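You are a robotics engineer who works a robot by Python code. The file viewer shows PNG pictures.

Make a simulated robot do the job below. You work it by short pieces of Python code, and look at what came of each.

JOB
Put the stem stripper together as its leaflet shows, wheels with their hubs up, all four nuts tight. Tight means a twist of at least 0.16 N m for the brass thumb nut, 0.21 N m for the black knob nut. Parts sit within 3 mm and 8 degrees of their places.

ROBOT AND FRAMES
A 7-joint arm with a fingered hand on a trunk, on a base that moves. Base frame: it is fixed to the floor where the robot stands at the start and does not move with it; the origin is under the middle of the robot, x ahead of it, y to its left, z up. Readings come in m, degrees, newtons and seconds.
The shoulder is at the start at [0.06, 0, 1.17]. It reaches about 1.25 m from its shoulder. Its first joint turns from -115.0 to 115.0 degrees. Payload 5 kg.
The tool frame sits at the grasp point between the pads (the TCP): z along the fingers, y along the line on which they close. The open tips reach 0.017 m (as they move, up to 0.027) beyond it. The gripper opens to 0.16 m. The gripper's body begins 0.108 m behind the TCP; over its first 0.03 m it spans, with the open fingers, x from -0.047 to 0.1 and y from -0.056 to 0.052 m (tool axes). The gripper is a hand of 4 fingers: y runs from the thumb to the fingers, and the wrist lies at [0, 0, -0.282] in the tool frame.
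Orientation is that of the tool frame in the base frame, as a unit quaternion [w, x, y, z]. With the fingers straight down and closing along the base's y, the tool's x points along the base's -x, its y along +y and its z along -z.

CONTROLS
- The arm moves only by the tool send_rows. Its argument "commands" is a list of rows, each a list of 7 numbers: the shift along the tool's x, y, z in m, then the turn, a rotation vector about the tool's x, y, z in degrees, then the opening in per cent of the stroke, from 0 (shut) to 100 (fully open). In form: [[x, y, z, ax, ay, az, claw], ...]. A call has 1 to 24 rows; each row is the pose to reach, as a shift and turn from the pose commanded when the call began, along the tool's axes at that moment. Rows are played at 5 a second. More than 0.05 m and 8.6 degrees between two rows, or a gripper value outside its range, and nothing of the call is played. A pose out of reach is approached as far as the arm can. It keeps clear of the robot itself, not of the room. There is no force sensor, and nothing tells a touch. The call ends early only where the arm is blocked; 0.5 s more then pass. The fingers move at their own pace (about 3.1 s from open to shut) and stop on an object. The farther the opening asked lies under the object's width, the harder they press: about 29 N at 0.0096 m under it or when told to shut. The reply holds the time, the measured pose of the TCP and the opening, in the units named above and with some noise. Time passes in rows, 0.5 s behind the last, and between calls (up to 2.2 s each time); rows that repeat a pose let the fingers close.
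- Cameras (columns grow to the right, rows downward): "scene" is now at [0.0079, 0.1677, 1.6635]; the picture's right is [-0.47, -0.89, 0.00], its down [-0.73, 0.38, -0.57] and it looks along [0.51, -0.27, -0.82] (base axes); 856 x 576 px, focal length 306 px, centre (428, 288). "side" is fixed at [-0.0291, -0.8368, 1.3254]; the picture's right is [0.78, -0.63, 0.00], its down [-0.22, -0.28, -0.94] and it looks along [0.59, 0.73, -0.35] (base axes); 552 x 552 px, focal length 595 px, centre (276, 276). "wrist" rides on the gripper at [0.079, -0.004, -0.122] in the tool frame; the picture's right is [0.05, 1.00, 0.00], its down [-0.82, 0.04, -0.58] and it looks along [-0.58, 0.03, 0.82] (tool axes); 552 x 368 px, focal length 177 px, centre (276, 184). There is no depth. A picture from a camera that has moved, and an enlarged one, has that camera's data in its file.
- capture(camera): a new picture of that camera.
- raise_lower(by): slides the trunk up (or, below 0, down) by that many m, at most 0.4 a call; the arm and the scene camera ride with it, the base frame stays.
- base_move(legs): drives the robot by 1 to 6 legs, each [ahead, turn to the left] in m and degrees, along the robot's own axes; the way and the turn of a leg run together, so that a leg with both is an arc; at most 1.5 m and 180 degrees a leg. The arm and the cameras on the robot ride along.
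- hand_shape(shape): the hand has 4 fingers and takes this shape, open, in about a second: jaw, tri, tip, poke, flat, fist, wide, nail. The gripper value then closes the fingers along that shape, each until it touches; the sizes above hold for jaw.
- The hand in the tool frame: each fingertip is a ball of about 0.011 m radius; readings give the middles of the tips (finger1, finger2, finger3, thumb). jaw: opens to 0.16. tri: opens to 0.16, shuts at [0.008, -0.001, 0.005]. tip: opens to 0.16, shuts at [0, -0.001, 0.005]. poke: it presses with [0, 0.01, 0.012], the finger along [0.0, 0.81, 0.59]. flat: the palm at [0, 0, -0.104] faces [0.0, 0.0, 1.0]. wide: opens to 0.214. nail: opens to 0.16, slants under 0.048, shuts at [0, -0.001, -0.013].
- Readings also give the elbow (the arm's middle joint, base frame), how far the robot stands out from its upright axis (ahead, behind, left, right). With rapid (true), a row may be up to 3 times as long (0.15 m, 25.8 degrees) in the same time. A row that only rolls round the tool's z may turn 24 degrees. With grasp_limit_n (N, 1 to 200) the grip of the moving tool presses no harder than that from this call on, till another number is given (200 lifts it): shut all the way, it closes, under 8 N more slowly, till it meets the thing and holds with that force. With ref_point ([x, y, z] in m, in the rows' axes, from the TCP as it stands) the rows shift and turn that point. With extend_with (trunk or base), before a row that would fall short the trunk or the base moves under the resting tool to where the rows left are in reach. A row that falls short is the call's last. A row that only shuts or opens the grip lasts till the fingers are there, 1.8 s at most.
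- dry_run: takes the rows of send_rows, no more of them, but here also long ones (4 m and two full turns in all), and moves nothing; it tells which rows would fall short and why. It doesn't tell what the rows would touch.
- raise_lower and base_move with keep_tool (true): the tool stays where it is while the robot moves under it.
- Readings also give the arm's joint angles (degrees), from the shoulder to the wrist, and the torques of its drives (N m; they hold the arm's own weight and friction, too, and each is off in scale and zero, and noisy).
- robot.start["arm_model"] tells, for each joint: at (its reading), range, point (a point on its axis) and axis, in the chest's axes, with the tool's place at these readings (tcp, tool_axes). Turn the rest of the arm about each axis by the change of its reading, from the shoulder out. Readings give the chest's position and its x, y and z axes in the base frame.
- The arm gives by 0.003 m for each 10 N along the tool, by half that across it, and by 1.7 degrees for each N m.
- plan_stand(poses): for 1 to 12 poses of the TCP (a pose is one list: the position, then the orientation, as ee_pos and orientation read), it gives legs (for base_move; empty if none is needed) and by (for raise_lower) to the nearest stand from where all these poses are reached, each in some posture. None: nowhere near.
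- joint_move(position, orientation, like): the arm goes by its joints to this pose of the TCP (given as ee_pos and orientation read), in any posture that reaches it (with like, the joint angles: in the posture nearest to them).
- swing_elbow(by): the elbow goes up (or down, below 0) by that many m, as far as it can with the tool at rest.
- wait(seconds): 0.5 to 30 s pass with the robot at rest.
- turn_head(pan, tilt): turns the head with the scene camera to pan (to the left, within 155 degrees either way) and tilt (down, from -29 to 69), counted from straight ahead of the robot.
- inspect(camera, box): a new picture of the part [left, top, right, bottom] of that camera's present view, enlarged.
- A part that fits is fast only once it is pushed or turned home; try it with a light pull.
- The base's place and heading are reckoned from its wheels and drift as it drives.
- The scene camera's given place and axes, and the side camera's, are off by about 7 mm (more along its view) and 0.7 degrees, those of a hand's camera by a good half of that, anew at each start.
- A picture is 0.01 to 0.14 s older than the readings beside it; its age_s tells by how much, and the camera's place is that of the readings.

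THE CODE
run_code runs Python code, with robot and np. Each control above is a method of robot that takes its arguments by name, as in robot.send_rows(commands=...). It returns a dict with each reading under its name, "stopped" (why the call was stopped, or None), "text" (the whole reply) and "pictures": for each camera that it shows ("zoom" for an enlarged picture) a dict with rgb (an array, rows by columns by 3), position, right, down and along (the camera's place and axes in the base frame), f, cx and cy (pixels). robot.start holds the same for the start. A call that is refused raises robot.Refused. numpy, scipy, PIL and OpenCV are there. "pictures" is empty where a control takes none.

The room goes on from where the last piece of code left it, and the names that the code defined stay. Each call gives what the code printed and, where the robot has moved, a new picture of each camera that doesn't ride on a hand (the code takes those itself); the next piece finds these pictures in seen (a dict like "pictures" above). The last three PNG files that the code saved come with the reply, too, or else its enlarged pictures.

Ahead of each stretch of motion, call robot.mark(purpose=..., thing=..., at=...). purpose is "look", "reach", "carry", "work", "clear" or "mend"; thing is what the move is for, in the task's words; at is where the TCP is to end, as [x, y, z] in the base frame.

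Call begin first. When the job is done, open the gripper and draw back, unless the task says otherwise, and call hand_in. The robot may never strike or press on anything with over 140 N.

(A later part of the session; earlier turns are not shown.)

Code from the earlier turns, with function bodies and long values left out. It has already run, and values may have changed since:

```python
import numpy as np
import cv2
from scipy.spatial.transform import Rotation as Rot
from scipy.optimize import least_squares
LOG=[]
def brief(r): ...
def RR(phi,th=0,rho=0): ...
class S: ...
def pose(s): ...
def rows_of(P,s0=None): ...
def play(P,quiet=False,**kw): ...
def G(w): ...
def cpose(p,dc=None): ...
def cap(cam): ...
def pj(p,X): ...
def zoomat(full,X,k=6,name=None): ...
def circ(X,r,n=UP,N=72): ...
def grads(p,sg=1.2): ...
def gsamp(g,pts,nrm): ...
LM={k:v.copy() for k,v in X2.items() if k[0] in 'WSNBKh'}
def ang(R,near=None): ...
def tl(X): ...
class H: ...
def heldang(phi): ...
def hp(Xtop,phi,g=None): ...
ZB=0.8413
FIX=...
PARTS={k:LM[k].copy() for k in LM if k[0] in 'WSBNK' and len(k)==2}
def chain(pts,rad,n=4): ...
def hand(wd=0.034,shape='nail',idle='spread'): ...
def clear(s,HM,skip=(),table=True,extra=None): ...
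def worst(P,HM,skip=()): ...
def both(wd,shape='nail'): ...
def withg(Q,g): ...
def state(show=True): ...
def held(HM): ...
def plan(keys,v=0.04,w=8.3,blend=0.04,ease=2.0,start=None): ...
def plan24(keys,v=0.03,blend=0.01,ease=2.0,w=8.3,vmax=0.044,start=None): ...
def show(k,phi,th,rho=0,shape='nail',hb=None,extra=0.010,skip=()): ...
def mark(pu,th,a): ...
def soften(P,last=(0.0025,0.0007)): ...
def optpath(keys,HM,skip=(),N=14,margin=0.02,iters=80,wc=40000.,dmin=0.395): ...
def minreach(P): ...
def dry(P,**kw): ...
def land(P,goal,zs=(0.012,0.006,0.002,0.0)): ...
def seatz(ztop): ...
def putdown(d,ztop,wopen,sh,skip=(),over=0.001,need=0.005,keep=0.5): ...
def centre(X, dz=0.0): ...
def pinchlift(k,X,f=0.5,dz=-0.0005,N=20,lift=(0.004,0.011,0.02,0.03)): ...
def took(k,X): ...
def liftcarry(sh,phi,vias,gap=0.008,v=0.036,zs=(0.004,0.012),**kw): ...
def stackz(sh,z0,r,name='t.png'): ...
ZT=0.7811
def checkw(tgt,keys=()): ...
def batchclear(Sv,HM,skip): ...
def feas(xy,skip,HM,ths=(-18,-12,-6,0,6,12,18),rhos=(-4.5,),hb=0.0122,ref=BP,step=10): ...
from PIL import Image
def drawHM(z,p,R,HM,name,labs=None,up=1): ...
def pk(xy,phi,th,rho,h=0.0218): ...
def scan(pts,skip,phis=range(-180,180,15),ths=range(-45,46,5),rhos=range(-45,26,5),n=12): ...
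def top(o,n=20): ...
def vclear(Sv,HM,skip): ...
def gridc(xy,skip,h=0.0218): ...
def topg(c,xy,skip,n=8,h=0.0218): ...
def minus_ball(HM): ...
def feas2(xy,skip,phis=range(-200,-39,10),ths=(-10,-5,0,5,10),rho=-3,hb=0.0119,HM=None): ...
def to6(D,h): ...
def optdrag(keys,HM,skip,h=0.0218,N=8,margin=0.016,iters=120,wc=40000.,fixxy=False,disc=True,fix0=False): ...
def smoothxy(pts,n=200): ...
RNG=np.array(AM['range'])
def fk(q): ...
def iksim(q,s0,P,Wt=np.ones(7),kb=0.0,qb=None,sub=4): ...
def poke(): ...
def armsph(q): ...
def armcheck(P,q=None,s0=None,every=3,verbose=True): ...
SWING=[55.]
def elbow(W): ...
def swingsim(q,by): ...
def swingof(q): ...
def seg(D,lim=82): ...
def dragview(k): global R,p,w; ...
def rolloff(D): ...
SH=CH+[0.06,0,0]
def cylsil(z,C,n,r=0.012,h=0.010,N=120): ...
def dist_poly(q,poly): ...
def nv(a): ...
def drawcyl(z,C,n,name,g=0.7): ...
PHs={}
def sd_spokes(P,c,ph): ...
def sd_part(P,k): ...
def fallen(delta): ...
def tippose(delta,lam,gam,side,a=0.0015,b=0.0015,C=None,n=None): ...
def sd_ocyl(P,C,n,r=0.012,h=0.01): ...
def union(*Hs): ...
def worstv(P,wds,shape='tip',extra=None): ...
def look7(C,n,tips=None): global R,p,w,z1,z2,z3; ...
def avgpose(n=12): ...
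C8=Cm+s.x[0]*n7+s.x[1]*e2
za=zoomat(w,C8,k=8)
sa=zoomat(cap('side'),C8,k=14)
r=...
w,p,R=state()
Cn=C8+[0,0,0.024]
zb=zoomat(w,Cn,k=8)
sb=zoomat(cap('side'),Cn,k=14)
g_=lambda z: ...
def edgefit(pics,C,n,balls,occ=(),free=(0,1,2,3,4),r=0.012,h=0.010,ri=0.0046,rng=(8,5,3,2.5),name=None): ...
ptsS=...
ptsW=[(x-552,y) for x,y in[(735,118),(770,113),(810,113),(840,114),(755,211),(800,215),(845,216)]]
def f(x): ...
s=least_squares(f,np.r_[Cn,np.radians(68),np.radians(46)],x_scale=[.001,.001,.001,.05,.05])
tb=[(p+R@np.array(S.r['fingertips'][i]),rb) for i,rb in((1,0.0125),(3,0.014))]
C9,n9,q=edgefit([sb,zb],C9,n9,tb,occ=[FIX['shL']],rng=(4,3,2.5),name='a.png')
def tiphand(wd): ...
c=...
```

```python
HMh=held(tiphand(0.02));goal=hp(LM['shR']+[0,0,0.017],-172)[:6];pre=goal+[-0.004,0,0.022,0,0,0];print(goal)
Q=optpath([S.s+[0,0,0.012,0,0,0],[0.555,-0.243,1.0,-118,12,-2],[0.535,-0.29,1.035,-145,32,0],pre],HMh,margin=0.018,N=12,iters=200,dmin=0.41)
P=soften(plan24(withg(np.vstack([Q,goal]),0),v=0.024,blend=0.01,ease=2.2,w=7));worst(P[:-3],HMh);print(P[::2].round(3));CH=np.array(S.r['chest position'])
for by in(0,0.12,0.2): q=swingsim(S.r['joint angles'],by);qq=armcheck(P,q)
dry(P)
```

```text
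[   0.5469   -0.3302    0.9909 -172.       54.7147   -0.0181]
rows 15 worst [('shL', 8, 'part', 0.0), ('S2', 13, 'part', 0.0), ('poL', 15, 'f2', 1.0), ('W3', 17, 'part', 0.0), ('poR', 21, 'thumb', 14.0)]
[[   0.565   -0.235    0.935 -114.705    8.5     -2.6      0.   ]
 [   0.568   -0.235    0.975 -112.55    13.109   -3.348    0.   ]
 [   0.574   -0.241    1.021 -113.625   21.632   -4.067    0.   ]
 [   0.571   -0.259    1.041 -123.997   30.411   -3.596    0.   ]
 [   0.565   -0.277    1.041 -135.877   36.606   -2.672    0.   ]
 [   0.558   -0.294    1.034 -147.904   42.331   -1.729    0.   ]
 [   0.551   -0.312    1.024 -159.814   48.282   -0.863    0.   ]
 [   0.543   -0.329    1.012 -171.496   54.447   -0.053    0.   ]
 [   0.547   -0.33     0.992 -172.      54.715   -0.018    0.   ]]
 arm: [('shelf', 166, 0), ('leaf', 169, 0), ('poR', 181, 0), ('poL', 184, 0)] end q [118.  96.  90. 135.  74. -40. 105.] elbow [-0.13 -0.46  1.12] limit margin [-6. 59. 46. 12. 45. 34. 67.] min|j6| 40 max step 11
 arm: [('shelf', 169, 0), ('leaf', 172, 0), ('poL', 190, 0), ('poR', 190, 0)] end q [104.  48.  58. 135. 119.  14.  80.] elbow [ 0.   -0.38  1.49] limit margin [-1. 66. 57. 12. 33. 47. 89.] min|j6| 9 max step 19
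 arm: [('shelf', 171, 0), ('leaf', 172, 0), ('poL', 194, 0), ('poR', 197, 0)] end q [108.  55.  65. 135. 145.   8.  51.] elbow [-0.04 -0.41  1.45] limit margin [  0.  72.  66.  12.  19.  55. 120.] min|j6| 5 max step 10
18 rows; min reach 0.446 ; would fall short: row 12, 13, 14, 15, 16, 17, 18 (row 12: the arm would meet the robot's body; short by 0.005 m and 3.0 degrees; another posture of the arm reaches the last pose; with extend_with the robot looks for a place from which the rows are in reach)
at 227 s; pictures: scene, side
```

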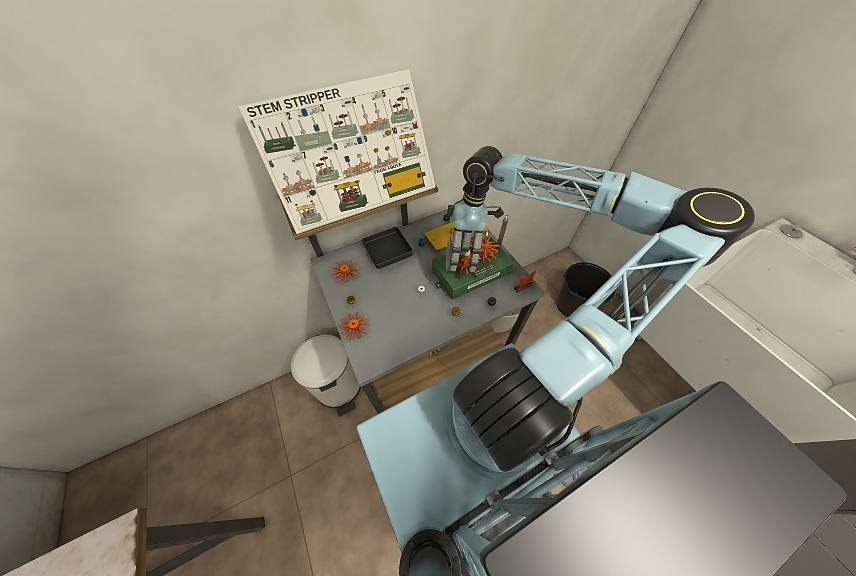

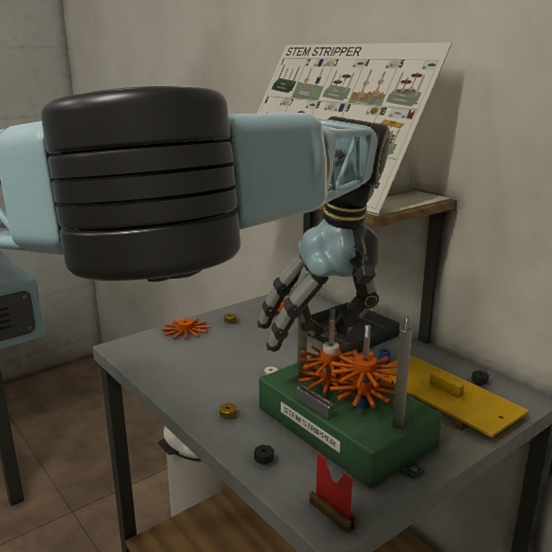

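```python
for by in(0.22,0.25,0.28,0.31,0.33):
    q=swingsim(S.r['joint angles'],by);print(by,'swing %.0f'%swingof(q),q.round(0));qq=armcheck(P,q)
    if by in(0.28,): print(qq.round(0))
```

```text
0.22 swing 44 [ 76.  51.  63. 118. 130. -49.  39.]
 arm: [('shelf', 171, 0), ('leaf', 172, 0), ('poL', 194, 0), ('poR', 199, 0)] end q [109.  56.  66. 135. 152.   7.  44.] elbow [-0.04 -0.41  1.44] limit margin [  1.  69.  68.  12.  12.  57. 127.] min|j6| 4 max step 9
0.25 swing 37 [ 73.  46.  56. 118. 137. -44.  34.]
 arm: [('leaf', 171, 0), ('shelf', 171, 0), ('poL', 195, 0), ('poR', 201, 0)] end q [110.  57.  67. 135. 163.   6.  32.] elbow [-0.05 -0.42  1.43] limit margin [  0.  64.  73.  12.   0.  61. 139.] min|j6| 4 max step 9
0.28 swing 29 [ 66.  41.  47. 118. 147. -40.  25.]
 arm: [('leaf', 170, 0), ('shelf', 171, 0), ('poL', 196, 0), ('poR', 204, 0)] end q [111.  58.  68. 135. 180.   6.  15.] elbow [-0.05 -0.42  1.42] limit margin [ -0.  58.  77.  12. -17.  64. 147.] min|j6| 4 max step 8
[[ 67.  40.  48. 118. 148. -40.  25.]
 [ 69.  40.  50. 117. 150. -42.  22.]
 [ 73.  41.  54. 115. 153. -45.  17.]
 [ 76.  42.  58. 114. 156. -49.  13.]
 [ 81.  43.  61. 112. 160. -51.  11.]
 [ 85.  44.  64. 112. 165. -50.  10.]
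 [ 89.  45.  65. 113. 168. -47.  10.]
 [ 93.  45.  66. 115. 170. -43.  11.]
 [ 96.  46.  67. 118. 173. -38.  12.]
 [ 99.  46.  68. 121. 175. -32.  13.]
 [102.  48.  68. 123. 177. -26.  14.]
 [105.  49.  69. 126. 178. -20.  15.]
 [108.  51.  70. 129. 180. -12.  15.]
 [110.  53.  70. 133. 180.  -5.  16.]
 [112.  56.  70. 135. 181.   4.  16.]
 [111.  58.  68. 135. 180.   6.  15.]
 [111.  58.  68. 135. 180.   6.  15.]
 [111.  58.  68. 135. 180.   6.  15.]]
0.31 swing 18 [ 55.  35.  32. 118. 164. -36.  10.]
 arm: [('leaf', 168, 0), ('shelf', 170, 0), ('poL', 196, 0), ('poR', 208, 0)] end q [112.  62.  71. 135. 211.   7. -18.] elbow [-0.07 -0.43  1.39] limit margin [ -1.  52.  75.  12. -49.  66. 154.] min|j6| 4 max step 10
0.33 swing 0 [ 30.  31.   0. 118. 194. -35. -17.]
 arm: [('leaf', 164, 0), ('shelf', 167, 0), ('poL', 195, 0), ('poR', 212, 0)] end q [ 67.  30.  14. 135. 286. -43. -75.] elbow [ 0.18 -0.26  1.58] limit margin [  45.   43.  133.   12. -122.   61.   97.] min|j6| 36 max step 12
at 227 s; pictures: none, as the robot has not moved
```

```python
qq=iksim(swingsim(S.r['joint angles'],0.2),S.s,P);qe=qq[-1]
for by in(-0.15,-0.1,-0.05,-0.02,0,0.02,0.04,0.06,0.08,0.1,0.12,0.14):
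    q=swingsim(qe,by);print(by,'swing %.0f'%swingof(q),q.round(0),fk(q)[2][3].round(2))
qq=iksim(swingsim(S.r['joint angles'],0.12),S.s,P);print(qq.round(0))
```

```text
-0.15 swing 71 [116.  75.  79. 135. 247.  19. -60.] [-0.11 -0.45  1.3 ]
-0.1 swing 64 [114.  68.  75. 135. 238.  12. -48.] [-0.09 -0.44  1.35]
-0.05 swing 56 [112.  62.  71. 135. 209.   7. -15.] [-0.07 -0.43  1.4 ]
-0.02 swing 51 [110.  57.  67. 135. 168.   6.  27.] [-0.05 -0.42  1.43]
0 swing 48 [108.  55.  65. 135. 145.   8.  51.] [-0.04 -0.41  1.45]
0.02 swing 44 [107.  52.  62. 135. 130.  10.  68.] [-0.02 -0.4   1.47]
0.04 swing 40 [104.  49.  59. 135. 120.  13.  79.] [-0.   -0.39  1.49]
0.06 swing 36 [101.  45.  55. 135. 114.  17.  86.] [ 0.02 -0.37  1.51]
0.08 swing 31 [ 97.  42.  50. 135. 110.  21.  92.] [ 0.05 -0.35  1.53]
0.1 swing 25 [ 92.  38.  43. 135. 108.  26.  96.] [ 0.08 -0.33  1.55]
0.12 swing 17 [ 83.  34.  32. 135. 107.  33. 101.] [ 0.12 -0.3   1.57]
0.14 swing -0 [ 54.  30.  -0. 135. 107.  49. 108.] [ 0.23 -0.23  1.59]
[[ 83.  65.  77. 118. 115. -63.  50.]
 [ 84.  65.  79. 117. 117. -64.  48.]
 [ 86.  66.  82. 115. 121. -66.  43.]
 [ 87.  68.  85. 114. 125. -68.  40.]
 [ 89.  69.  87. 112. 128. -68.  38.]
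 [ 93.  71.  89. 112. 131. -66.  39.]
 [ 96.  72.  90. 113. 131. -63.  42.]
 [ 99.  72.  90. 115. 131. -58.  45.]
 [102.  73.  90. 118. 130. -53.  49.]
 [106.  73.  89. 120. 129. -47.  53.]
 [108.  72.  88. 123. 126. -40.  58.]
 [111.  71.  85. 126. 123. -32.  63.]
 [113.  68.  82. 129. 120. -23.  70.]
 [113.  61.  76. 133. 115. -10.  78.]
 [108.  49.  64. 135. 116.   9.  83.]
 [104.  48.  59. 135. 119.  13.  80.]
 [104.  48.  59. 135. 119.  14.  80.]
 [104.  48.  58. 135. 119.  14.  80.]]
at 227 s; pictures: none, as the robot has not moved
```

```python
qg=swingsim(qe,0.085)
top_=np.r_[S.s[:3]+[0.002,0,0.105],S.s[3:]]
L1=plan(withg(np.array([top_]),0),v=0.024,ease=1.5);worst(L1,HMh);q1=iksim(S.r['joint angles'],S.s,L1)[-1];print('after lift',q1.round(0))
pre2=goal+[-0.004,0,0.03,0,0,0];best_=[]
for by in(0.16,0.2,0.23,0.26,0.28):
    qs=swingsim(q1,by)
    for gs_ in(0.06,0.085,0.11):
        qg=iksim(swingsim(qe,gs_),goal,np.array([np.r_[pre2,0]]))[-1]
        U_=np.linspace(0,1,13)[1:];K=[];near=S.s[3]
        for u in U_:
            pp,Rr,_,_=fk(qs+(qg-qs)*u);a=ang(Rr,near);near=a[0];K.append(np.r_[top_[:3]+(pre2-top_)[:3]*u+[0,0,0.012*np.sin(np.pi*u)],a])
        K=np.array(K);K[-1]=pre2;P2=soften(plan24(withg(np.vstack([K,goal]),0),v=0.024,blend=0.008,ease=2.0,w=7,start=np.r_[top_,0]))
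        qq=iksim(qs,top_,P2);print(by,gs_,len(P2),'max j1 %.0f'%qq[:,0].max(),'j5 %.0f..%.0f'%(qq[:,4].min(),qq[:,4].max()),'step %.0f'%np.abs(np.diff(qq,axis=0)).max(),qq[-1].round(0));best_.append((qq[:,0].max(),by,gs_,P2))
```

```text
rows 6 worst [('shL', 8, 'part', 0.0), ('S2', 14, 'part', 0.0), ('poL', 15, 'f2', 1.7), ('W3', 19, 'part', 0.0), ('shelf', 56, 'thumb', 4.7)]
after lift [ 85.  75.  96. 115. 113. -84.  55.]
0.16 0.06 16 max j1 109 j5 119..130 step 8 [105.  49.  60. 135. 121.  13.  77.]
0.16 0.085 17 max j1 108 j5 115..130 step 8 [104.  48.  58. 135. 118.  14.  81.]
0.16 0.11 17 max j1 107 j5 113..130 step 9 [103.  47.  57. 135. 116.  15.  83.]
0.2 0.06 17 max j1 110 j5 135..137 step 6 [107.  53.  63. 135. 135.   9.  62.]
0.2 0.085 17 max j1 110 j5 131..137 step 7 [107.  52.  63. 135. 131.  10.  66.]
0.2 0.11 17 max j1 110 j5 129..137 step 8 [107.  52.  62. 135. 129.  10.  69.]
0.23 0.06 17 max j1 111 j5 143..148 step 6 [109.  55.  65. 135. 146.   7.  50.]
0.23 0.085 17 max j1 111 j5 142..145 step 7 [108.  54.  65. 135. 143.   8.  54.]
0.23 0.11 17 max j1 111 j5 139..143 step 8 [108.  54.  64. 135. 139.   8.  57.]
0.26 0.06 17 max j1 112 j5 151..162 step 6 [109.  56.  67. 135. 159.   7.  36.]
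0.26 0.085 17 max j1 111 j5 151..159 step 7 [109.  56.  66. 135. 155.   7.  41.]
0.26 0.11 18 max j1 111 j5 150..156 step 7 [109.  55.  66. 135. 150.   7.  46.]
0.28 0.06 17 max j1 112 j5 159..175 step 7 [110.  58.  68. 135. 171.   6.  23.]
0.28 0.085 17 max j1 112 j5 159..171 step 8 [110.  57.  67. 135. 166.   6.  30.]
0.28 0.11 18 max j1 112 j5 159..166 step 8 [109.  56.  66. 135. 159.   7.  37.]
at 227 s; pictures: none, as the robot has not moved
```

```python
def jline(qa,qb,n=20,near=0):
    out=[]
    for u in np.linspace(0,1,n+1):
        pp,Rr,_,_=fk(qa+(qb-qa)*u);a=ang(Rr,near);near=a[0];out.append(np.r_[pp,a])
    return np.array(out)
for gs_ in(0.06,0.085,0.11):
    qg=iksim(swingsim(qe,gs_),goal,np.array([np.r_[pre2,0]]))[-1];J=jline(q1,qg,near=-115);print(gs_,qg.round(0));worst(J,HMh)
print(J[::2].round(3))
for gs_ in (0.085,0.11):
    qg=iksim(swingsim(qe,gs_),goal,np.array([np.r_[pre2,0]]))[-1]
    K=np.array([goal,goal-[0,0,0.025,0,0,0],goal-[0,0,0.025,0,0,0]+np.r_[-RR(*goal[3:])[:,2]*0.07,0,0,0]]);armcheck(plan(withg(K,0),v=0.02,start=np.r_[pre2,0]),qg,pre2)
```

```text
0.06 [107.  45.  62. 136. 109.  12.  93.]
rows 21 worst [('poL', -10, 'f3', 13.3), ('shL', 11, 'f2', 12.3), ('poR', 18, 'thumb', 16.7), ('shR', 20, 'part', 17.3), ('S2', 51, 'f1', 12.0)]
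0.085 [100.  38.  53. 136. 104.  21. 101.]
rows 21 worst [('poL', -11, 'f3', 13.0), ('shL', 3, 'f2', 13.0), ('poR', 11, 'thumb', 16.7), ('shR', 15, 'part', 17.3), ('S2', 34, 'f1', 13.7)]
0.11 [ 90.  32.  41. 136. 102.  30. 106.]
rows 21 worst [('poL', -14, 'f3', 13.3), ('shL', -7, 'f2', 14.3), ('poR', 6, 'thumb', 16.7), ('shR', 8, 'part', 18.0), ('W3', 15, 'f1', 12.0)]
[[   0.566   -0.236    1.034 -114.831    8.605   -2.444]
 [   0.584   -0.231    1.01  -120.508   10.562    1.036]
 [   0.597   -0.232    0.988 -125.923   13.349    4.053]
 [   0.605   -0.237    0.97  -131.123   16.873    6.504]
 [   0.608   -0.245    0.957 -136.188   21.039    8.314]
 [   0.607   -0.257    0.95  -141.224   25.758    9.418]
 [   0.601   -0.271    0.949 -146.36    30.95     9.745]
 [   0.592   -0.286    0.956 -151.754   36.54     9.194]
 [   0.579   -0.302    0.969 -157.615   42.456    7.605]
 [   0.562   -0.317    0.991 -164.249   48.617    4.7  ]
 [   0.543   -0.331    1.02  -172.155   54.907   -0.02 ]]
 arm: [('poR', 247, 2), ('blade', 268, 3), ('shR', 268, 2), ('shL', 284, 2)] end q [106.  38.  51. 139.  97.  24. 102.] elbow [ 0.   -0.33  1.55] limit margin [ 6. 56. 95.  8. 53. 91. 70.] min|j6| 21 max step 5
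 arm: [('poR', 246, 2), ('shR', 267, 2), ('blade', 269, 3), ('shL', 282, 2)] end q [ 95.  32.  38. 139.  97.  33. 104.] elbow [ 0.06 -0.29  1.58] limit margin [ 17.  50. 107.   8.  56.  82.  67.] min|j6| 30 max step 4
at 227 s; pictures: none, as the robot has not moved
```

```python
mark('mend','dropped white spacer',goal)
r=play(L1)
r=robot.swing_elbow(by=0.165);LOG.append(r);S.r=r;brief(r);CH=np.array(r['chest position'])
P2=[b[3] for b in best_ if b[1]==0.16 and b[2]==0.11][0];worst(P2[:-3],HMh);qq=armcheck(P2);print(qq[:,0].round(0));dry(P2)
Kx=np.vstack([P2[::3],P2[-1],P2[-1]-[0,0,0.024,0,0,0,0]]);print(robot.dry_run(commands=rows_of(Kx))['text'])
w,p,R=state();Cn=p+R@(H.p-H.n*0.005);zb=zoomat(w,Cn,k=8);sb=zoomat(cap('side'),Cn,k=14)
tb=[(p+R@np.array(S.r['fingertips'][i]),rb) for i,rb in((1,0.0125),(3,0.014))]
C9,n9,q=edgefit([sb,zb],Cn,R@H.n,tb,rng=(16,10,6,4,3,2.5),name='a.png');print(q,'in tool',tl(C9),R.T@n9)
```

```text
t 228.1 stopped None pos [0.5661, -0.2356, 1.034] q [0.052, -0.538, 0.839, 0.059] w 0.0188
 tips [[0.0305, 0.0939, 0.0055], [0.0003, 0.0196, 0.0064], [-0.0301, 0.0942, 0.0047], [-0.0002, -0.0219, 0.0046]]
 j [85.4, 75.9, 96.5, 115.3, 112.4, -84.0, 54.9] tq [-2.55, -39.47, 20.75, -6.55, 0.52, -0.12, -0.43] chest 1.177 elbow [0.1449, -0.478, 1.3045]
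 err mm [-0.6049 -0.1534 -0.6974] deg [ 0.1151 -0.1653 -0.1606]
t 230.2 stopped None pos [0.5661, -0.2354, 1.0337] q [0.051, -0.538, 0.839, 0.06] w 0.0188
 tips [[0.0305, 0.0939, 0.0055], [0.0003, 0.0196, 0.0064], [-0.0301, 0.0942, 0.0047], [-0.0002, -0.0219, 0.0046]]
 j [84.6, 53.3, 79.8, 115.2, 130.1, -63.4, 41.8] tq [-1.44, -35.1, 17.66, -10.48, 0.34, -0.13, -0.35] chest 1.176 elbow [0.1407, -0.3985, 1.4699]
rows 14 worst [('shR', 10, 'part', 13.0), ('poL', 11, 'f1', 7.3), ('poR', 14, 'thumb', 13.0), ('shL', 21, 'f1', 13.0), ('shelf', 59, 'thumb', 0.0)]
 arm: [('leaf', 223, 0), ('shelf', 246, 0), ('poR', 252, 16), ('shR', 274, 16)] end q [102.  47.  56. 135. 117.  16.  83.] elbow [ 0.01 -0.38  1.5 ] limit margin [ 5. 56. 67. 11. 34. 53. 85.] min|j6| 1 max step 9
[ 85.  87.  90.  93.  96.  98. 101. 103. 103. 103. 104. 106. 107. 103. 103. 103. 102.]
17 rows; min reach 0.442 ; every row is in reach
every row is in reach
fingertips at the last pose, as now bent (base frame): [[0.52, -0.239, 0.939], [0.549, -0.311, 0.963], [0.554, -0.233, 0.988], [0.553, -0.352, 0.964]]
cmd [   0.5667   -0.2354    1.0347 -114.7049    8.5      -2.6   ] read-cmd mm [-0.1  0.  -0.4] deg [ 0.12 -0.07 -0.12]
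0.9724137931034482 in tool [0.0034 0.0003 0.006 ] [-0.8075 -0.0052 -0.5899]
at 230 s; pictures: scene, side, a.png
```

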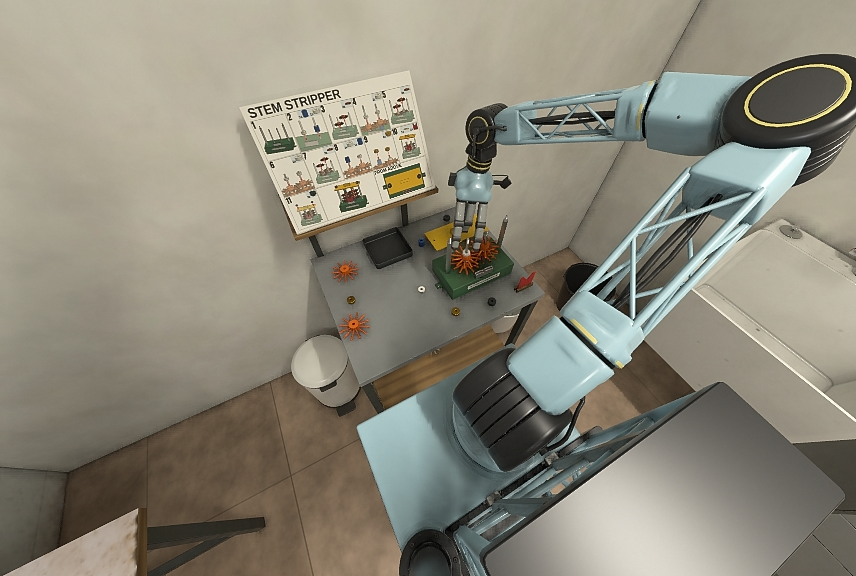

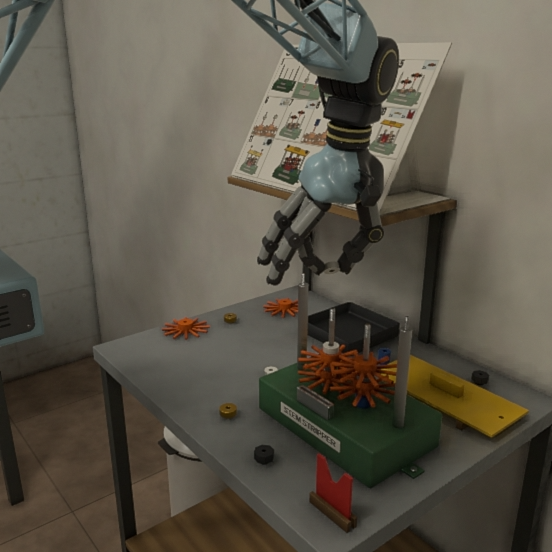

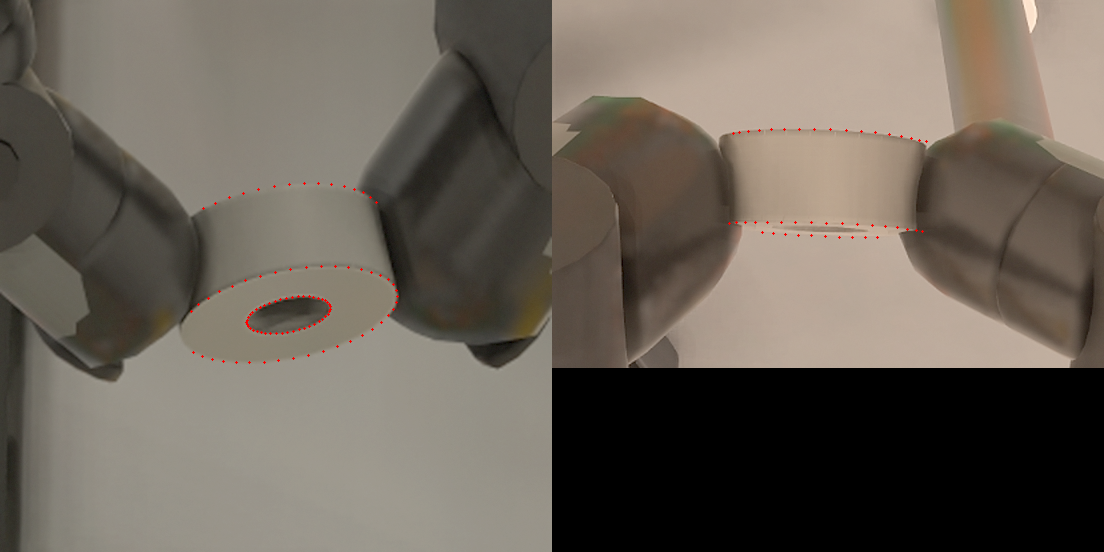

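```python
H.p=tl(C9+n9*0.005);H.n=R.T@n9;S.ep=np.zeros(3);S.eR=np.eye(3)
g2=hp(LM['shR']+[0,0,0.0175],-172)[:6];print(g2-goal)
n_=len(P2);u=np.clip(np.arange(1,n_+1)/(n_-4),0,1);P3=P2.copy();P3[:,:6]+=u[:,None]*(g2-goal);P3[:,2]+=0.009*np.sin(np.pi*np.clip(np.arange(1,n_+1)/(n_-2),0,1));goal=g2;worst(P3[:-3],HMh)
if dry(P3): r=play(P3)
def chk6():
    global w,p,R,C9,n9
    w,p,R=state();Cn=p+R@(H.p-H.n*0.005);pics=[zoomat(cap('side'),Cn-[0,0,0.006],k=14),zoomat(cap('scene'),Cn,k=24),zoomat(w,Cn-[0,0,0.006],k=6)]
    tb=[(p+R@np.array(S.r['fingertips'][i]),rb) for i,rb in((1,0.0125),(3,0.014))]
    C9,n9,q=edgefit(pics[::2],Cn,R@H.n,tb,rng=(12,8,5,3,2.5));d=C9-n9*0.005-LM['shR'];print('q',q,'in tool',tl(C9),'tilt',np.degrees(n9[:2]).round(1),'bottom-tip mm',(d*1000).round(2))
    for z,nm_ in zip(pics,('a.png','b.png','t.png')):
        im=(255*(z['rgb']/255.)**0.6).astype('uint8')
        for c,r_,col in((C9+n9*0.005,0.012,(255,0,0)),(C9-n9*0.005,0.012,(255,0,0)),(C9+n9*0.005,0.0046,(255,0,0)),(C9-n9*0.005,0.0046,(255,0,255)),(LM['shR'],0.003,(0,255,0)),(LM['shR']-[0,0,0.018],0.004,(0,255,0))):
            for q in pj(z,circ(c,r_,n9,24)): cv2.circle(im,(int(q[0]),int(q[1])),1,col,-1)
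        Image.fromarray(im).save(nm_)
    return d
d=chk6()
```

```text
[ 0.0008  0.0004  0.0002  0.     -0.8649  0.5217]
rows 14 worst [('shR', 12, 'part', 13.0), ('poR', 15, 'thumb', 13.0), ('poL', 17, 'f3', 13.0), ('shL', 20, 'f1', 13.0), ('shelf', 59, 'thumb', 0.0)]
17 rows; min reach 0.442 ; every row is in reach
t 234.1 stopped None pos [0.547, -0.3295, 0.9894] q [0.452, -0.061, 0.89, 0.027] w 0.0188
 tips [[0.0305, 0.0939, 0.0055], [0.0003, 0.0196, 0.0064], [-0.0301, 0.0942, 0.0047], [-0.0002, -0.0219, 0.0046]]
 j [101.0, 44.9, 55.1, 135.6, 118.0, 16.0, 83.1] tq [-2.19, -33.22, 12.94, -7.4, 0.2, 1.51, -0.36] chest 1.176 elbow [0.0239, -0.3699, 1.5131]
 err mm [-0.708   0.3502 -1.6947] deg [-0.1114  0.0144  0.0424]
cmd [   0.5477   -0.3299    0.9911 -172.       53.8498    0.5036] read-cmd mm [-1.5 -0.5  0.4] deg [-0.06  0.05 -0.04]
q 0.9514925373134329 in tool [0.0043 0.0002 0.0052] tilt [1.8 0.2] bottom-tip mm [-2.09 -0.51  7.49]
at 234 s; pictures: scene, side, a.png, b.png, t.png
```

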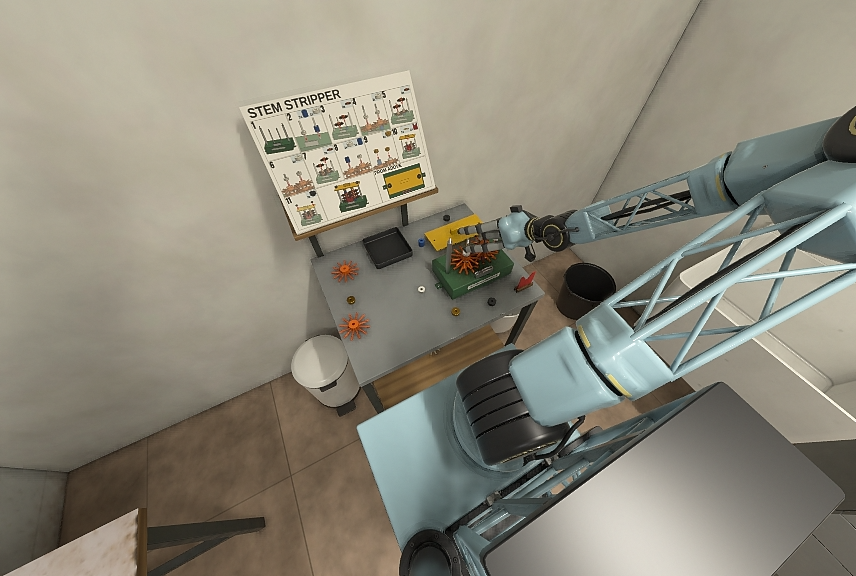

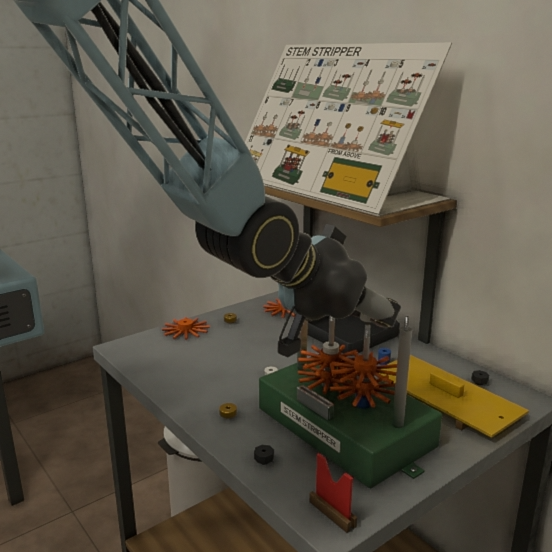

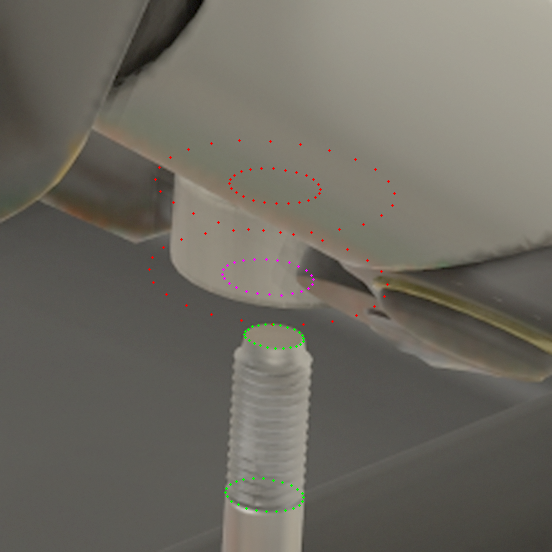

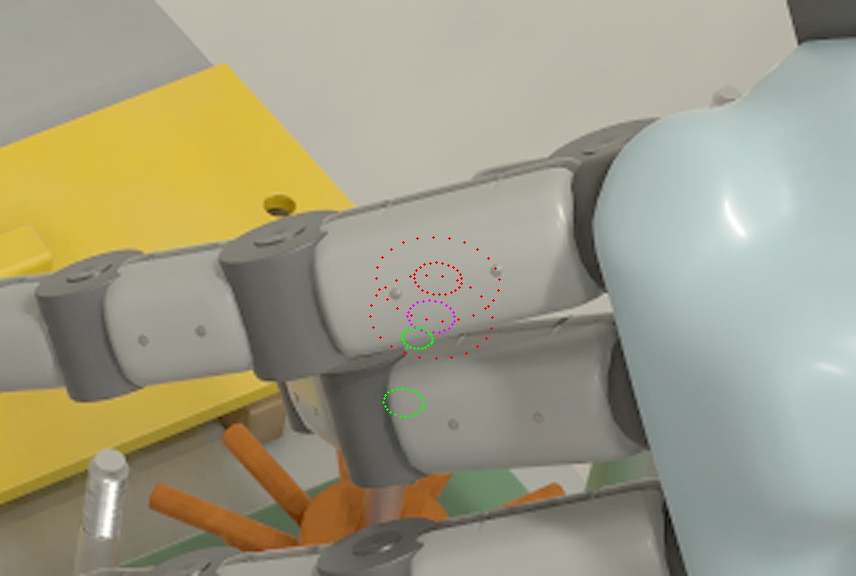

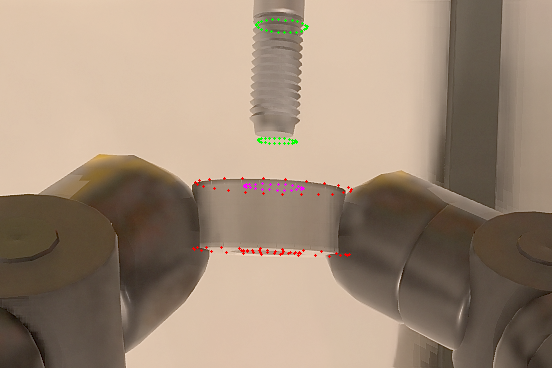

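```python
s0=np.r_[S.s,0];s0[:2]+=[-0.0008,0.00035]
P=np.array([s0-[0,0,z,0,0,0,0] for z in(0.003,0.006,0.009,0.0125,0.017,0.0205,0.022)])
for wd in(0.02,0.028): print([(round(float(c[0])*1000,1),c[1],str(c[2])) for c in clear(P[-1,:6],tiphand(wd))[:4]])
mark('mend','white spacer onto the right shaft',P[-1])
r=play(P)
w,p,R=state();Cn=p+R@(H.p-H.n*0.005)
g_=lambda z:(255*(z['rgb']/255.)**0.6).astype('uint8')
Image.fromarray(g_(zoomat(cap('side'),Cn,k=10))).save('a.png');Image.fromarray(g_(zoomat(w,Cn,k=4))).save('b.png')
```

```text
[(5.4, 'poL', 'f3'), (5.5, 'shR', 'f2'), (9.0, 'poR', 'thumb'), (15.9, 'shL', 'f1')]
[(5.4, 'poL', 'f3'), (6.5, 'poR', 'thumb'), (9.4, 'shR', 'f2'), (15.9, 'shL', 'f1')]
t 235.8 stopped None pos [0.5467, -0.3299, 0.9681] q [0.452, -0.061, 0.89, 0.027] w 0.019
 tips [[0.0305, 0.0939, 0.0055], [0.0003, 0.0196, 0.0064], [-0.0301, 0.0942, 0.0047], [-0.0002, -0.0219, 0.0046]]
 j [97.8, 45.9, 50.7, 135.4, 119.9, 18.8, 79.8] tq [-1.29, -33.65, 13.22, -7.19, 0.04, 1.49, -0.26] chest 1.176 elbow [0.0458, -0.3783, 1.502]
 err mm [-0.208  -0.3998 -0.9947] deg [-0.1114  0.0144  0.0424]
cmd [   0.5469   -0.3295    0.9691 -172.       53.8498    0.5036] read-cmd mm [-2.  -0.9  0.3] deg [-0.02  0.02 -0.05]
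at 236 s; pictures: scene, side, a.png, b.png
```

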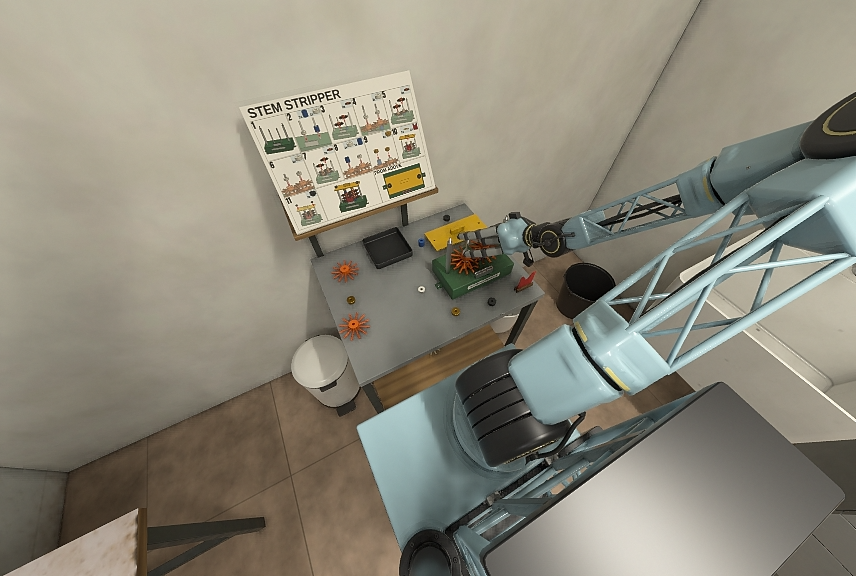

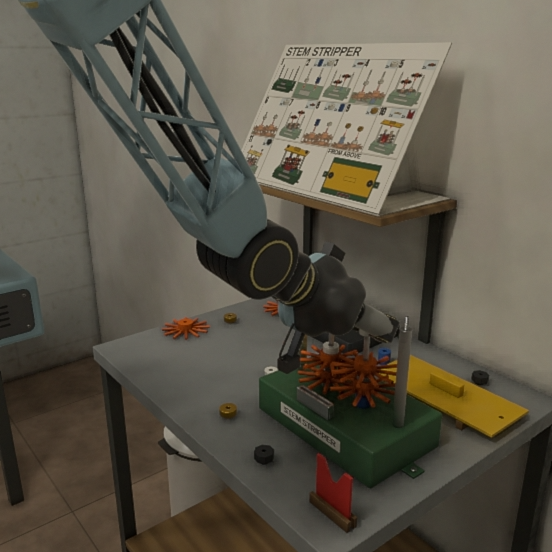

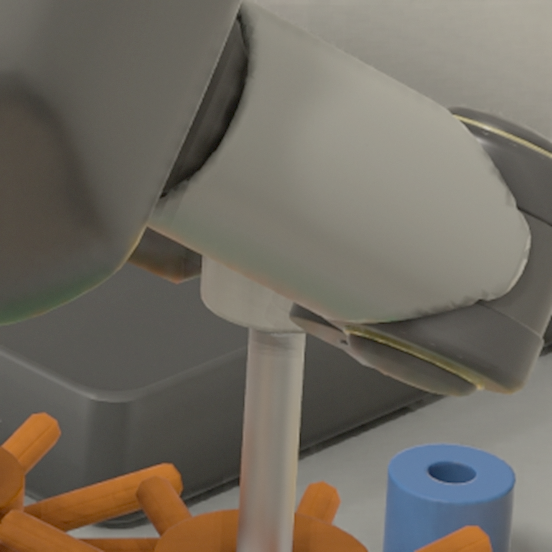

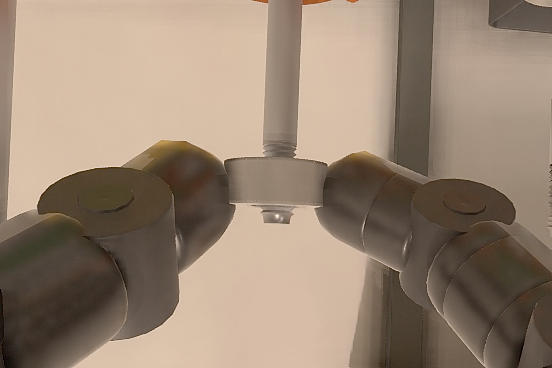

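```python
mark('clear','white spacer',S.s)
r=play(np.array([np.r_[S.s,G(0.029)]]))
PARTS['S6']=np.r_[LM['shR'][:2],ZB+0.085];stackz('shR',ZB+0.085,0.012)
wdD=0.012;PK=np.array([0,-0.0128-wdD/2,0.004]);HD=hand(wdD,'tip');hD=0.020+0.0125
SWING[0]=25;PHs['W6']=13.9
for a in[(-180,31,-10),(-180,33,-10),(-180,35,-10),(-190,33,-10),(-170,33,-10)]:
    s=pk(PARTS['W6'],*a,h=hD);print(a,[(round(float(c[0])*1000,1),c[1],str(c[2])) for c in clear(s,HD)[:5]])
for xy in[(0.60,0.04),(0.61,0.045),(0.62,0.05)]:
    PARTS['W6t']=np.r_[xy,0.8011];PHs.pop('W6',None)
    print(xy);show('W6t',-105,3,-1.5,skip=('W6',));PARTS.pop('W6t')
```

```text
t 237.4 stopped None pos [0.5468, -0.3299, 0.9682] q [0.452, -0.061, 0.89, 0.027] w 0.0279
 tips [[0.0294, 0.1199, -0.0113], [0.0003, 0.0258, 0.0072], [-0.0302, 0.1172, -0.0073], [-0.0001, -0.0274, 0.0039]]
 j [97.8, 45.9, 50.7, 135.4, 119.9, 18.7, 79.8] tq [-2.03, -34.0, 12.97, -6.78, 0.12, 1.48, -0.3] chest 1.176 elbow [0.0458, -0.3783, 1.502]
 err mm [-0.108  -0.3998 -0.8947] deg [-0.1114  0.0144  0.0424]
shR top above base 84.5 mm lateral 0.16 q 0.68 [0.9971]
(-180, 31, -10) [(-0.0, 'W6', 'thumb'), (9.1, 'shelf', 'wrist'), (19.5, 'leaf', 'wrist'), (58.4, 'table', 'f1'), (59.1, 'tray', 'thumb')]
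(-180, 33, -10) [(-0.0, 'W6', 'thumb'), (18.4, 'shelf', 'wrist'), (29.3, 'leaf', 'wrist'), (56.8, 'table', 'f1'), (58.3, 'tray', 'thumb')]
(-180, 35, -10) [(-0.0, 'W6', 'thumb'), (27.7, 'shelf', 'wrist'), (39.1, 'leaf', 'wrist'), (54.6, 'table', 'f1'), (57.6, 'tray', 'thumb')]
(-190, 33, -10) [(-0.0, 'W6', 'thumb'), (21.4, 'shelf', 'wrist'), (32.1, 'leaf', 'wrist'), (59.1, 'table', 'f1'), (64.5, 'tray', 'thumb')]
(-170, 33, -10) [(-0.0, 'W6', 'thumb'), (10.8, 'shelf', 'wrist'), (22.2, 'leaf', 'wrist'), (51.7, 'table', 'f1'), (53.8, 'tray', 'thumb')]
(0.6, 0.04)
W6t -105 3 -1.5 spread [(14.3, 'table', 'f1'), (23.9, 'W1', 'f3'), (30.0, 'shelf', 'wrist'), (37.4, 'leaf', 'wrist')]
W6t -105 3 -1.5 relaxed [(-1.3, 'table', 'f1'), (12.1, 'W1', 'f3'), (30.0, 'shelf', 'wrist'), (37.4, 'leaf', 'wrist')]
(0.61, 0.045)
W6t -105 3 -1.5 spread [(14.3, 'table', 'f1'), (15.4, 'W1', 'f3'), (20.0, 'shelf', 'wrist'), (27.5, 'leaf', 'wrist')]
W6t -105 3 -1.5 relaxed [(-1.3, 'table', 'f1'), (4.1, 'W1', 'f3'), (20.0, 'shelf', 'wrist'), (27.5, 'leaf', 'wrist')]
(0.62, 0.05)
W6t -105 3 -1.5 spread [(8.8, 'W1', 'f3'), (10.0, 'shelf', 'wrist'), (14.3, 'table', 'f1'), (17.7, 'leaf', 'wrist')]
W6t -105 3 -1.5 relaxed [(-2.9, 'W1', 'f3'), (-1.3, 'table', 'f1'), (10.0, 'shelf', 'wrist'), (17.7, 'leaf', 'wrist')]
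at 237 s; pictures: scene, side, t.png
```

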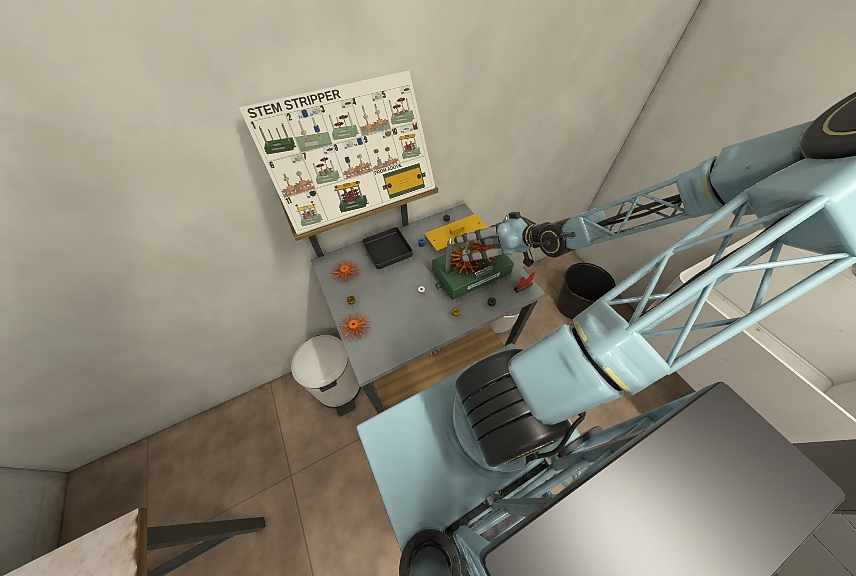

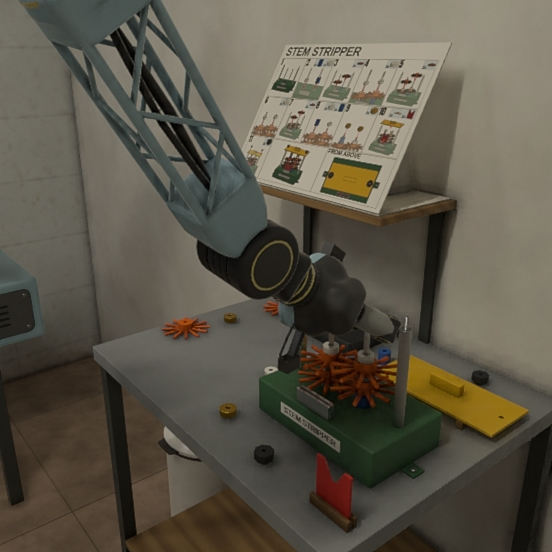

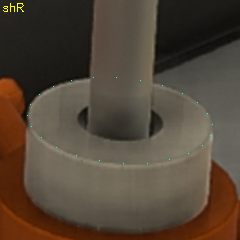

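```python
PHs.pop('W3',None);PHs.pop('W2',None);S.ep=np.zeros(3);S.eR=np.eye(3);CH=np.array(S.r['chest position']);SH=CH+[0.06,0,0]
x0=PARTS['W6'][:2]+[-0.0025,0];gW=pk(x0,-182,33,-10,h=hD-0.0014);HB_=union(both(0.029,'tip'),HD)
Q=optpath([S.s+[-0.002,0,0.03,0,0,0],[0.53,-0.28,1.06,-172,25,0],[0.56,-0.12,1.04,-175,8,-4],[0.63,0.03,0.93,-180,14,-8],[0.72,0.10,0.865,-182,28,-10],gW+[-0.004,0,0.032,0,0,0]],HB_,margin=0.022,N=16,iters=200,dmin=0.41)
P=plan24(withg(np.vstack([Q,gW+[0,0,0.014,0,0,0]]),G(wdD)),v=0.036,blend=0.012,ease=1.8);P[:3,6]=G(0.029);P=land(P,gW,zs=(0.007,0.002,0));worst(P[1:-4],HB_);print(P[::2].round(3));qq=armcheck(P);print(qq[::2].round(0));dry(P)
DW=smoothxy([np.r_[x0,-182,33,-10],[0.72,0.088,-180,27,-10],[0.67,0.062,-168,19,-10],[0.60,0.032,-150,12,-10]],30)
Pw=plan(withg(to6(DW,hD-0.0014),G(wdD)),v=0.02,blend=0.005,start=np.r_[gW,G(wdD)]);worst(Pw,HD,('W6',));armcheck(Pw,qq[-1],gW);print(rolloff(DW)[-1])
print('wheel rim room',[(k,round(min(float(np.min(f(np.array([np.r_[d[:2],ZT+0.006]]))))-0.051 for d in DW)*1000)) for k,f in(('tray',FIX['tray']),('N1',lambda X:sd_part(X,'N1')),('W1',lambda X:sd_part(X,'W1')))])
```

```text
rows 17 worst [('shelf', 16, 'wrist', 16.0), ('shR', 19, 'thumb', 0.0), ('poR', 20, 'thumb', 0.0), ('poL', 20, 'f1', 1.3), ('W6', 21, 'thumb', 16.0)]
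[[   0.546   -0.33     0.979 -172.      53.85     0.504   18.125]
 [   0.552   -0.292    1.023 -170.041   51.346   -2.648   18.125]
 [   0.579   -0.228    1.032 -170.195   48.056   -5.576    7.5  ]
 [   0.608   -0.167    1.014 -171.869   45.62    -6.898    7.5  ]
 [   0.636   -0.109    0.985 -173.799   43.565   -7.679    7.5  ]
 [   0.663   -0.052    0.953 -175.788   41.601   -8.295    7.5  ]
 [   0.691    0.004    0.92  -177.777   39.578   -8.852    7.5  ]
 [   0.719    0.06     0.888 -179.718   37.281   -9.38     7.5  ]
 [   0.75     0.116    0.858 -181.515   34.25    -9.868    7.5  ]
 [   0.765    0.133    0.832 -182.      33.     -10.       7.5  ]
 [   0.765    0.133    0.82  -182.      33.     -10.       7.5  ]]
 arm: [('shelf', 33, 21), ('leaf', 39, 20), ('poL', 160, 11), ('shL', 223, 10)] end q [  3.  48.  14. 117. 192.  19.  80.] elbow [ 0.46 -0.01  1.48] limit margin [  4.  48.  75.   8. -28.  92.  75.] min|j6| 1 max step 11
[[ 99.  45.  53. 136. 119.  18.  81.]
 [108.  50.  70. 136. 109.   2.  92.]
 [100.  43.  69. 137. 115.   3.  97.]
 [ 80.  33.  54. 138. 128.  13.  96.]
 [ 59.  30.  40. 138. 144.  19.  90.]
 [ 41.  32.  31. 137. 159.  22.  85.]
 [ 27.  35.  24. 134. 171.  23.  82.]
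 [ 16.  39.  20. 129. 181.  23.  81.]
 [  6.  43.  16. 122. 190.  19.  81.]
 [  3.  47.  14. 118. 192.  18.  80.]
 [  3.  48.  14. 118. 192.  19.  80.]]
22 rows; min reach 0.422 ; every row is in reach
rows 12 worst [('shelf', 24, 'wrist', 0.0), ('N1', 31, 'f2', 6.0), ('W1', 33, 'f1', 7.7), ('leaf', 35, 'wrist', 0.0), ('tray', 47, 'thumb', 3.3)]
 arm: [('shelf', 35, 0), ('leaf', 41, 0), ('poL', 144, 11), ('shL', 219, 11)] end q [ 24.  43.  25. 126. 170.  -9.  63.] elbow [ 0.41 -0.13  1.51] limit margin [ 88.  61. 122.  21. -28.  96.  92.] min|j6| 1 max step 4
[-0.0045 -0.0006]
wheel rim room [('tray', 21), ('N1', 20), ('W1', 44)]
at 237 s; pictures: scene, side
```

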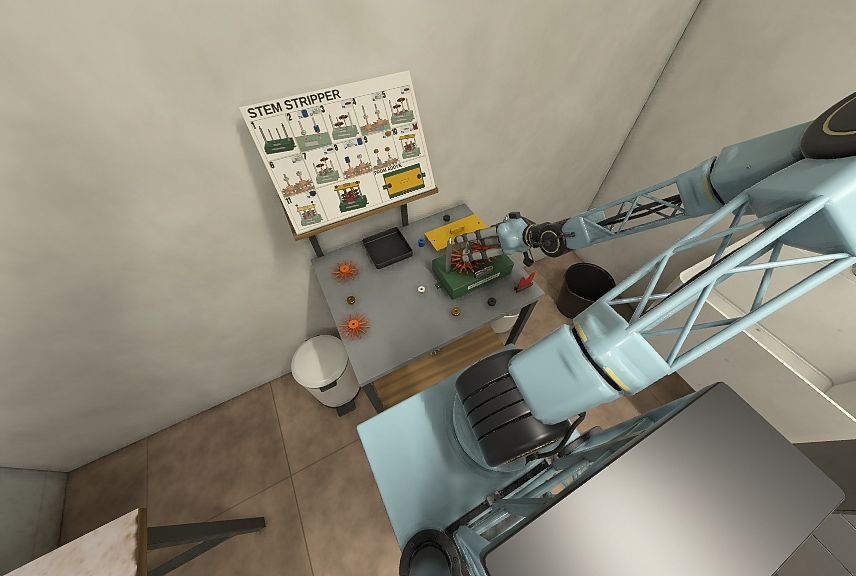

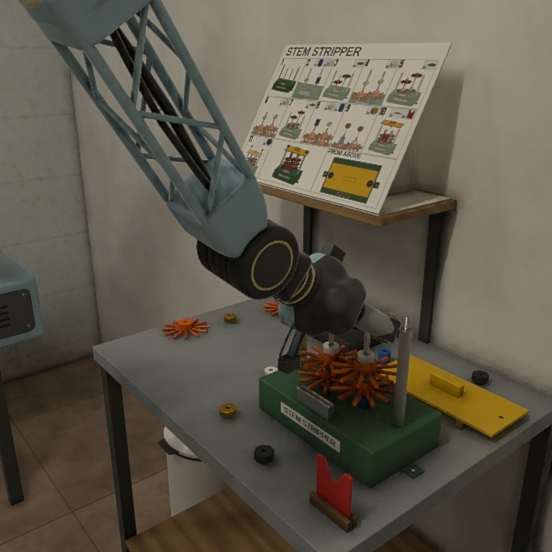

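```python
def iksim(q,s0,P,sub=4,mg=1.0):
    q=np.array(q,float);p0,R0,_,_=fk(q);pc,Rc=pose(s0);dp=p0-pc;dR=R0@Rc.T;out=[];prev=np.array(s0[:6])
    for s in P:
        for u in np.linspace(0,1,sub+1)[1:]:
            pt,Rt=pose(prev+(s[:6]-prev)*u);pt=pt+dp;Rt=dR@Rt
            for it in range(2):
                pp,Rr,pts,axs=fk(q);J=np.vstack([np.cross(axs,pp-pts).T,axs.T]);e=np.r_[pt-pp,Rot.from_matrix(Rt@Rr.T).as_rotvec()];fr=np.ones(7,bool)
                for _ in range(3):
                    dq=np.zeros(7);Jf=J[:,fr];dq[fr]=np.degrees(Jf.T@np.linalg.solve(Jf@Jf.T+1e-6*np.eye(6),e));bad=((q+dq>RNG[:,1]-mg)&(dq>0))|((q+dq<RNG[:,0]+mg)&(dq<0))
                    if not bad.any(): break
                    fr&=~bad
                q+=dq
        prev=s[:6];out.append(q.copy())
    return np.array(out)
qq=armcheck(P);armcheck(Pw,qq[-1],gW)
for a in[(-195,32,-9),(-205,33,-9),(-215,35,-9)]:
    g=pk(x0,*a,h=hD-0.0014);u=np.linspace(0,1,len(P))[:,None];u=np.clip((u-0.2)/0.6,0,1);P_=P.copy();P_[:,:6]+=u*(g-gW);print(a);worst(P_[1:-4],HB_);qq=armcheck(P_)
```

```text
arm: [('shelf', 33, 21), ('leaf', 40, 20), ('poL', 161, 11), ('shL', 223, 10)] end q [-13.  47.  -4. 117. 163.  20. 117.] elbow [0.45 0.08 1.48] limit margin [ 4. 48. 75.  8.  1. 90. 55.] min|j6| 1 max step 12
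 arm: [('shelf', 36, 0), ('leaf', 42, 0), ('poL', 140, 11), ('shL', 215, 11)] end q [ 33.  47.  36. 126. 131. -14.  99.] elbow [ 0.4  -0.19  1.49] limit margin [ 79.  62. 111.  21.   1.  96.  54.] min|j6| 1 max step 7
(-195, 32, -9)
rows 17 worst [('shelf', 12, 'wrist', 16.0), ('shR', 19, 'thumb', 0.0), ('poR', 20, 'thumb', 0.0), ('poL', 20, 'f1', 1.3), ('W6', 21, 'thumb', 16.0)]
 arm: [('shelf', 32, 21), ('leaf', 38, 21), ('poL', 176, 10), ('spL', 231, 21)] end q [-30.  50. -20. 116. 163.  16. 141.] elbow [0.42 0.19 1.47] limit margin [ 4. 46. 75.  8.  1. 88. 31.] min|j6| 1 max step 17
(-205, 33, -9)
rows 17 worst [('shelf', 12, 'wrist', 16.0), ('shR', 19, 'thumb', 0.0), ('poR', 20, 'thumb', 0.0), ('poL', 20, 'f1', 1.3), ('W6', 21, 'thumb', 16.0)]
 arm: [('shelf', 33, 21), ('leaf', 39, 19), ('poL', 184, 10), ('spL', 230, 21)] end q [-40.  53. -30. 115. 163.  13. 157.] elbow [0.4  0.26 1.45] limit margin [ 4. 45. 75.  7.  1. 86. 15.] min|j6| 1 max step 21
(-215, 35, -9)
rows 17 worst [('shelf', 13, 'wrist', 16.0), ('shR', 19, 'thumb', 0.0), ('poR', 20, 'thumb', 0.0), ('poL', 20, 'f1', 1.3), ('W6', 21, 'thumb', 16.0)]
 arm: [('shelf', 29, 21), ('leaf', 36, 21), ('poL', 189, 9), ('spL', 226, 21)] end q [-47.  57. -36. 113. 163.   8. 171.] elbow [0.38 0.3  1.42] limit margin [ 4. 44. 75.  6.  1. 83.  1.] min|j6| 1 max step 26
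at 237 s; pictures: none, as the robot has not moved
```

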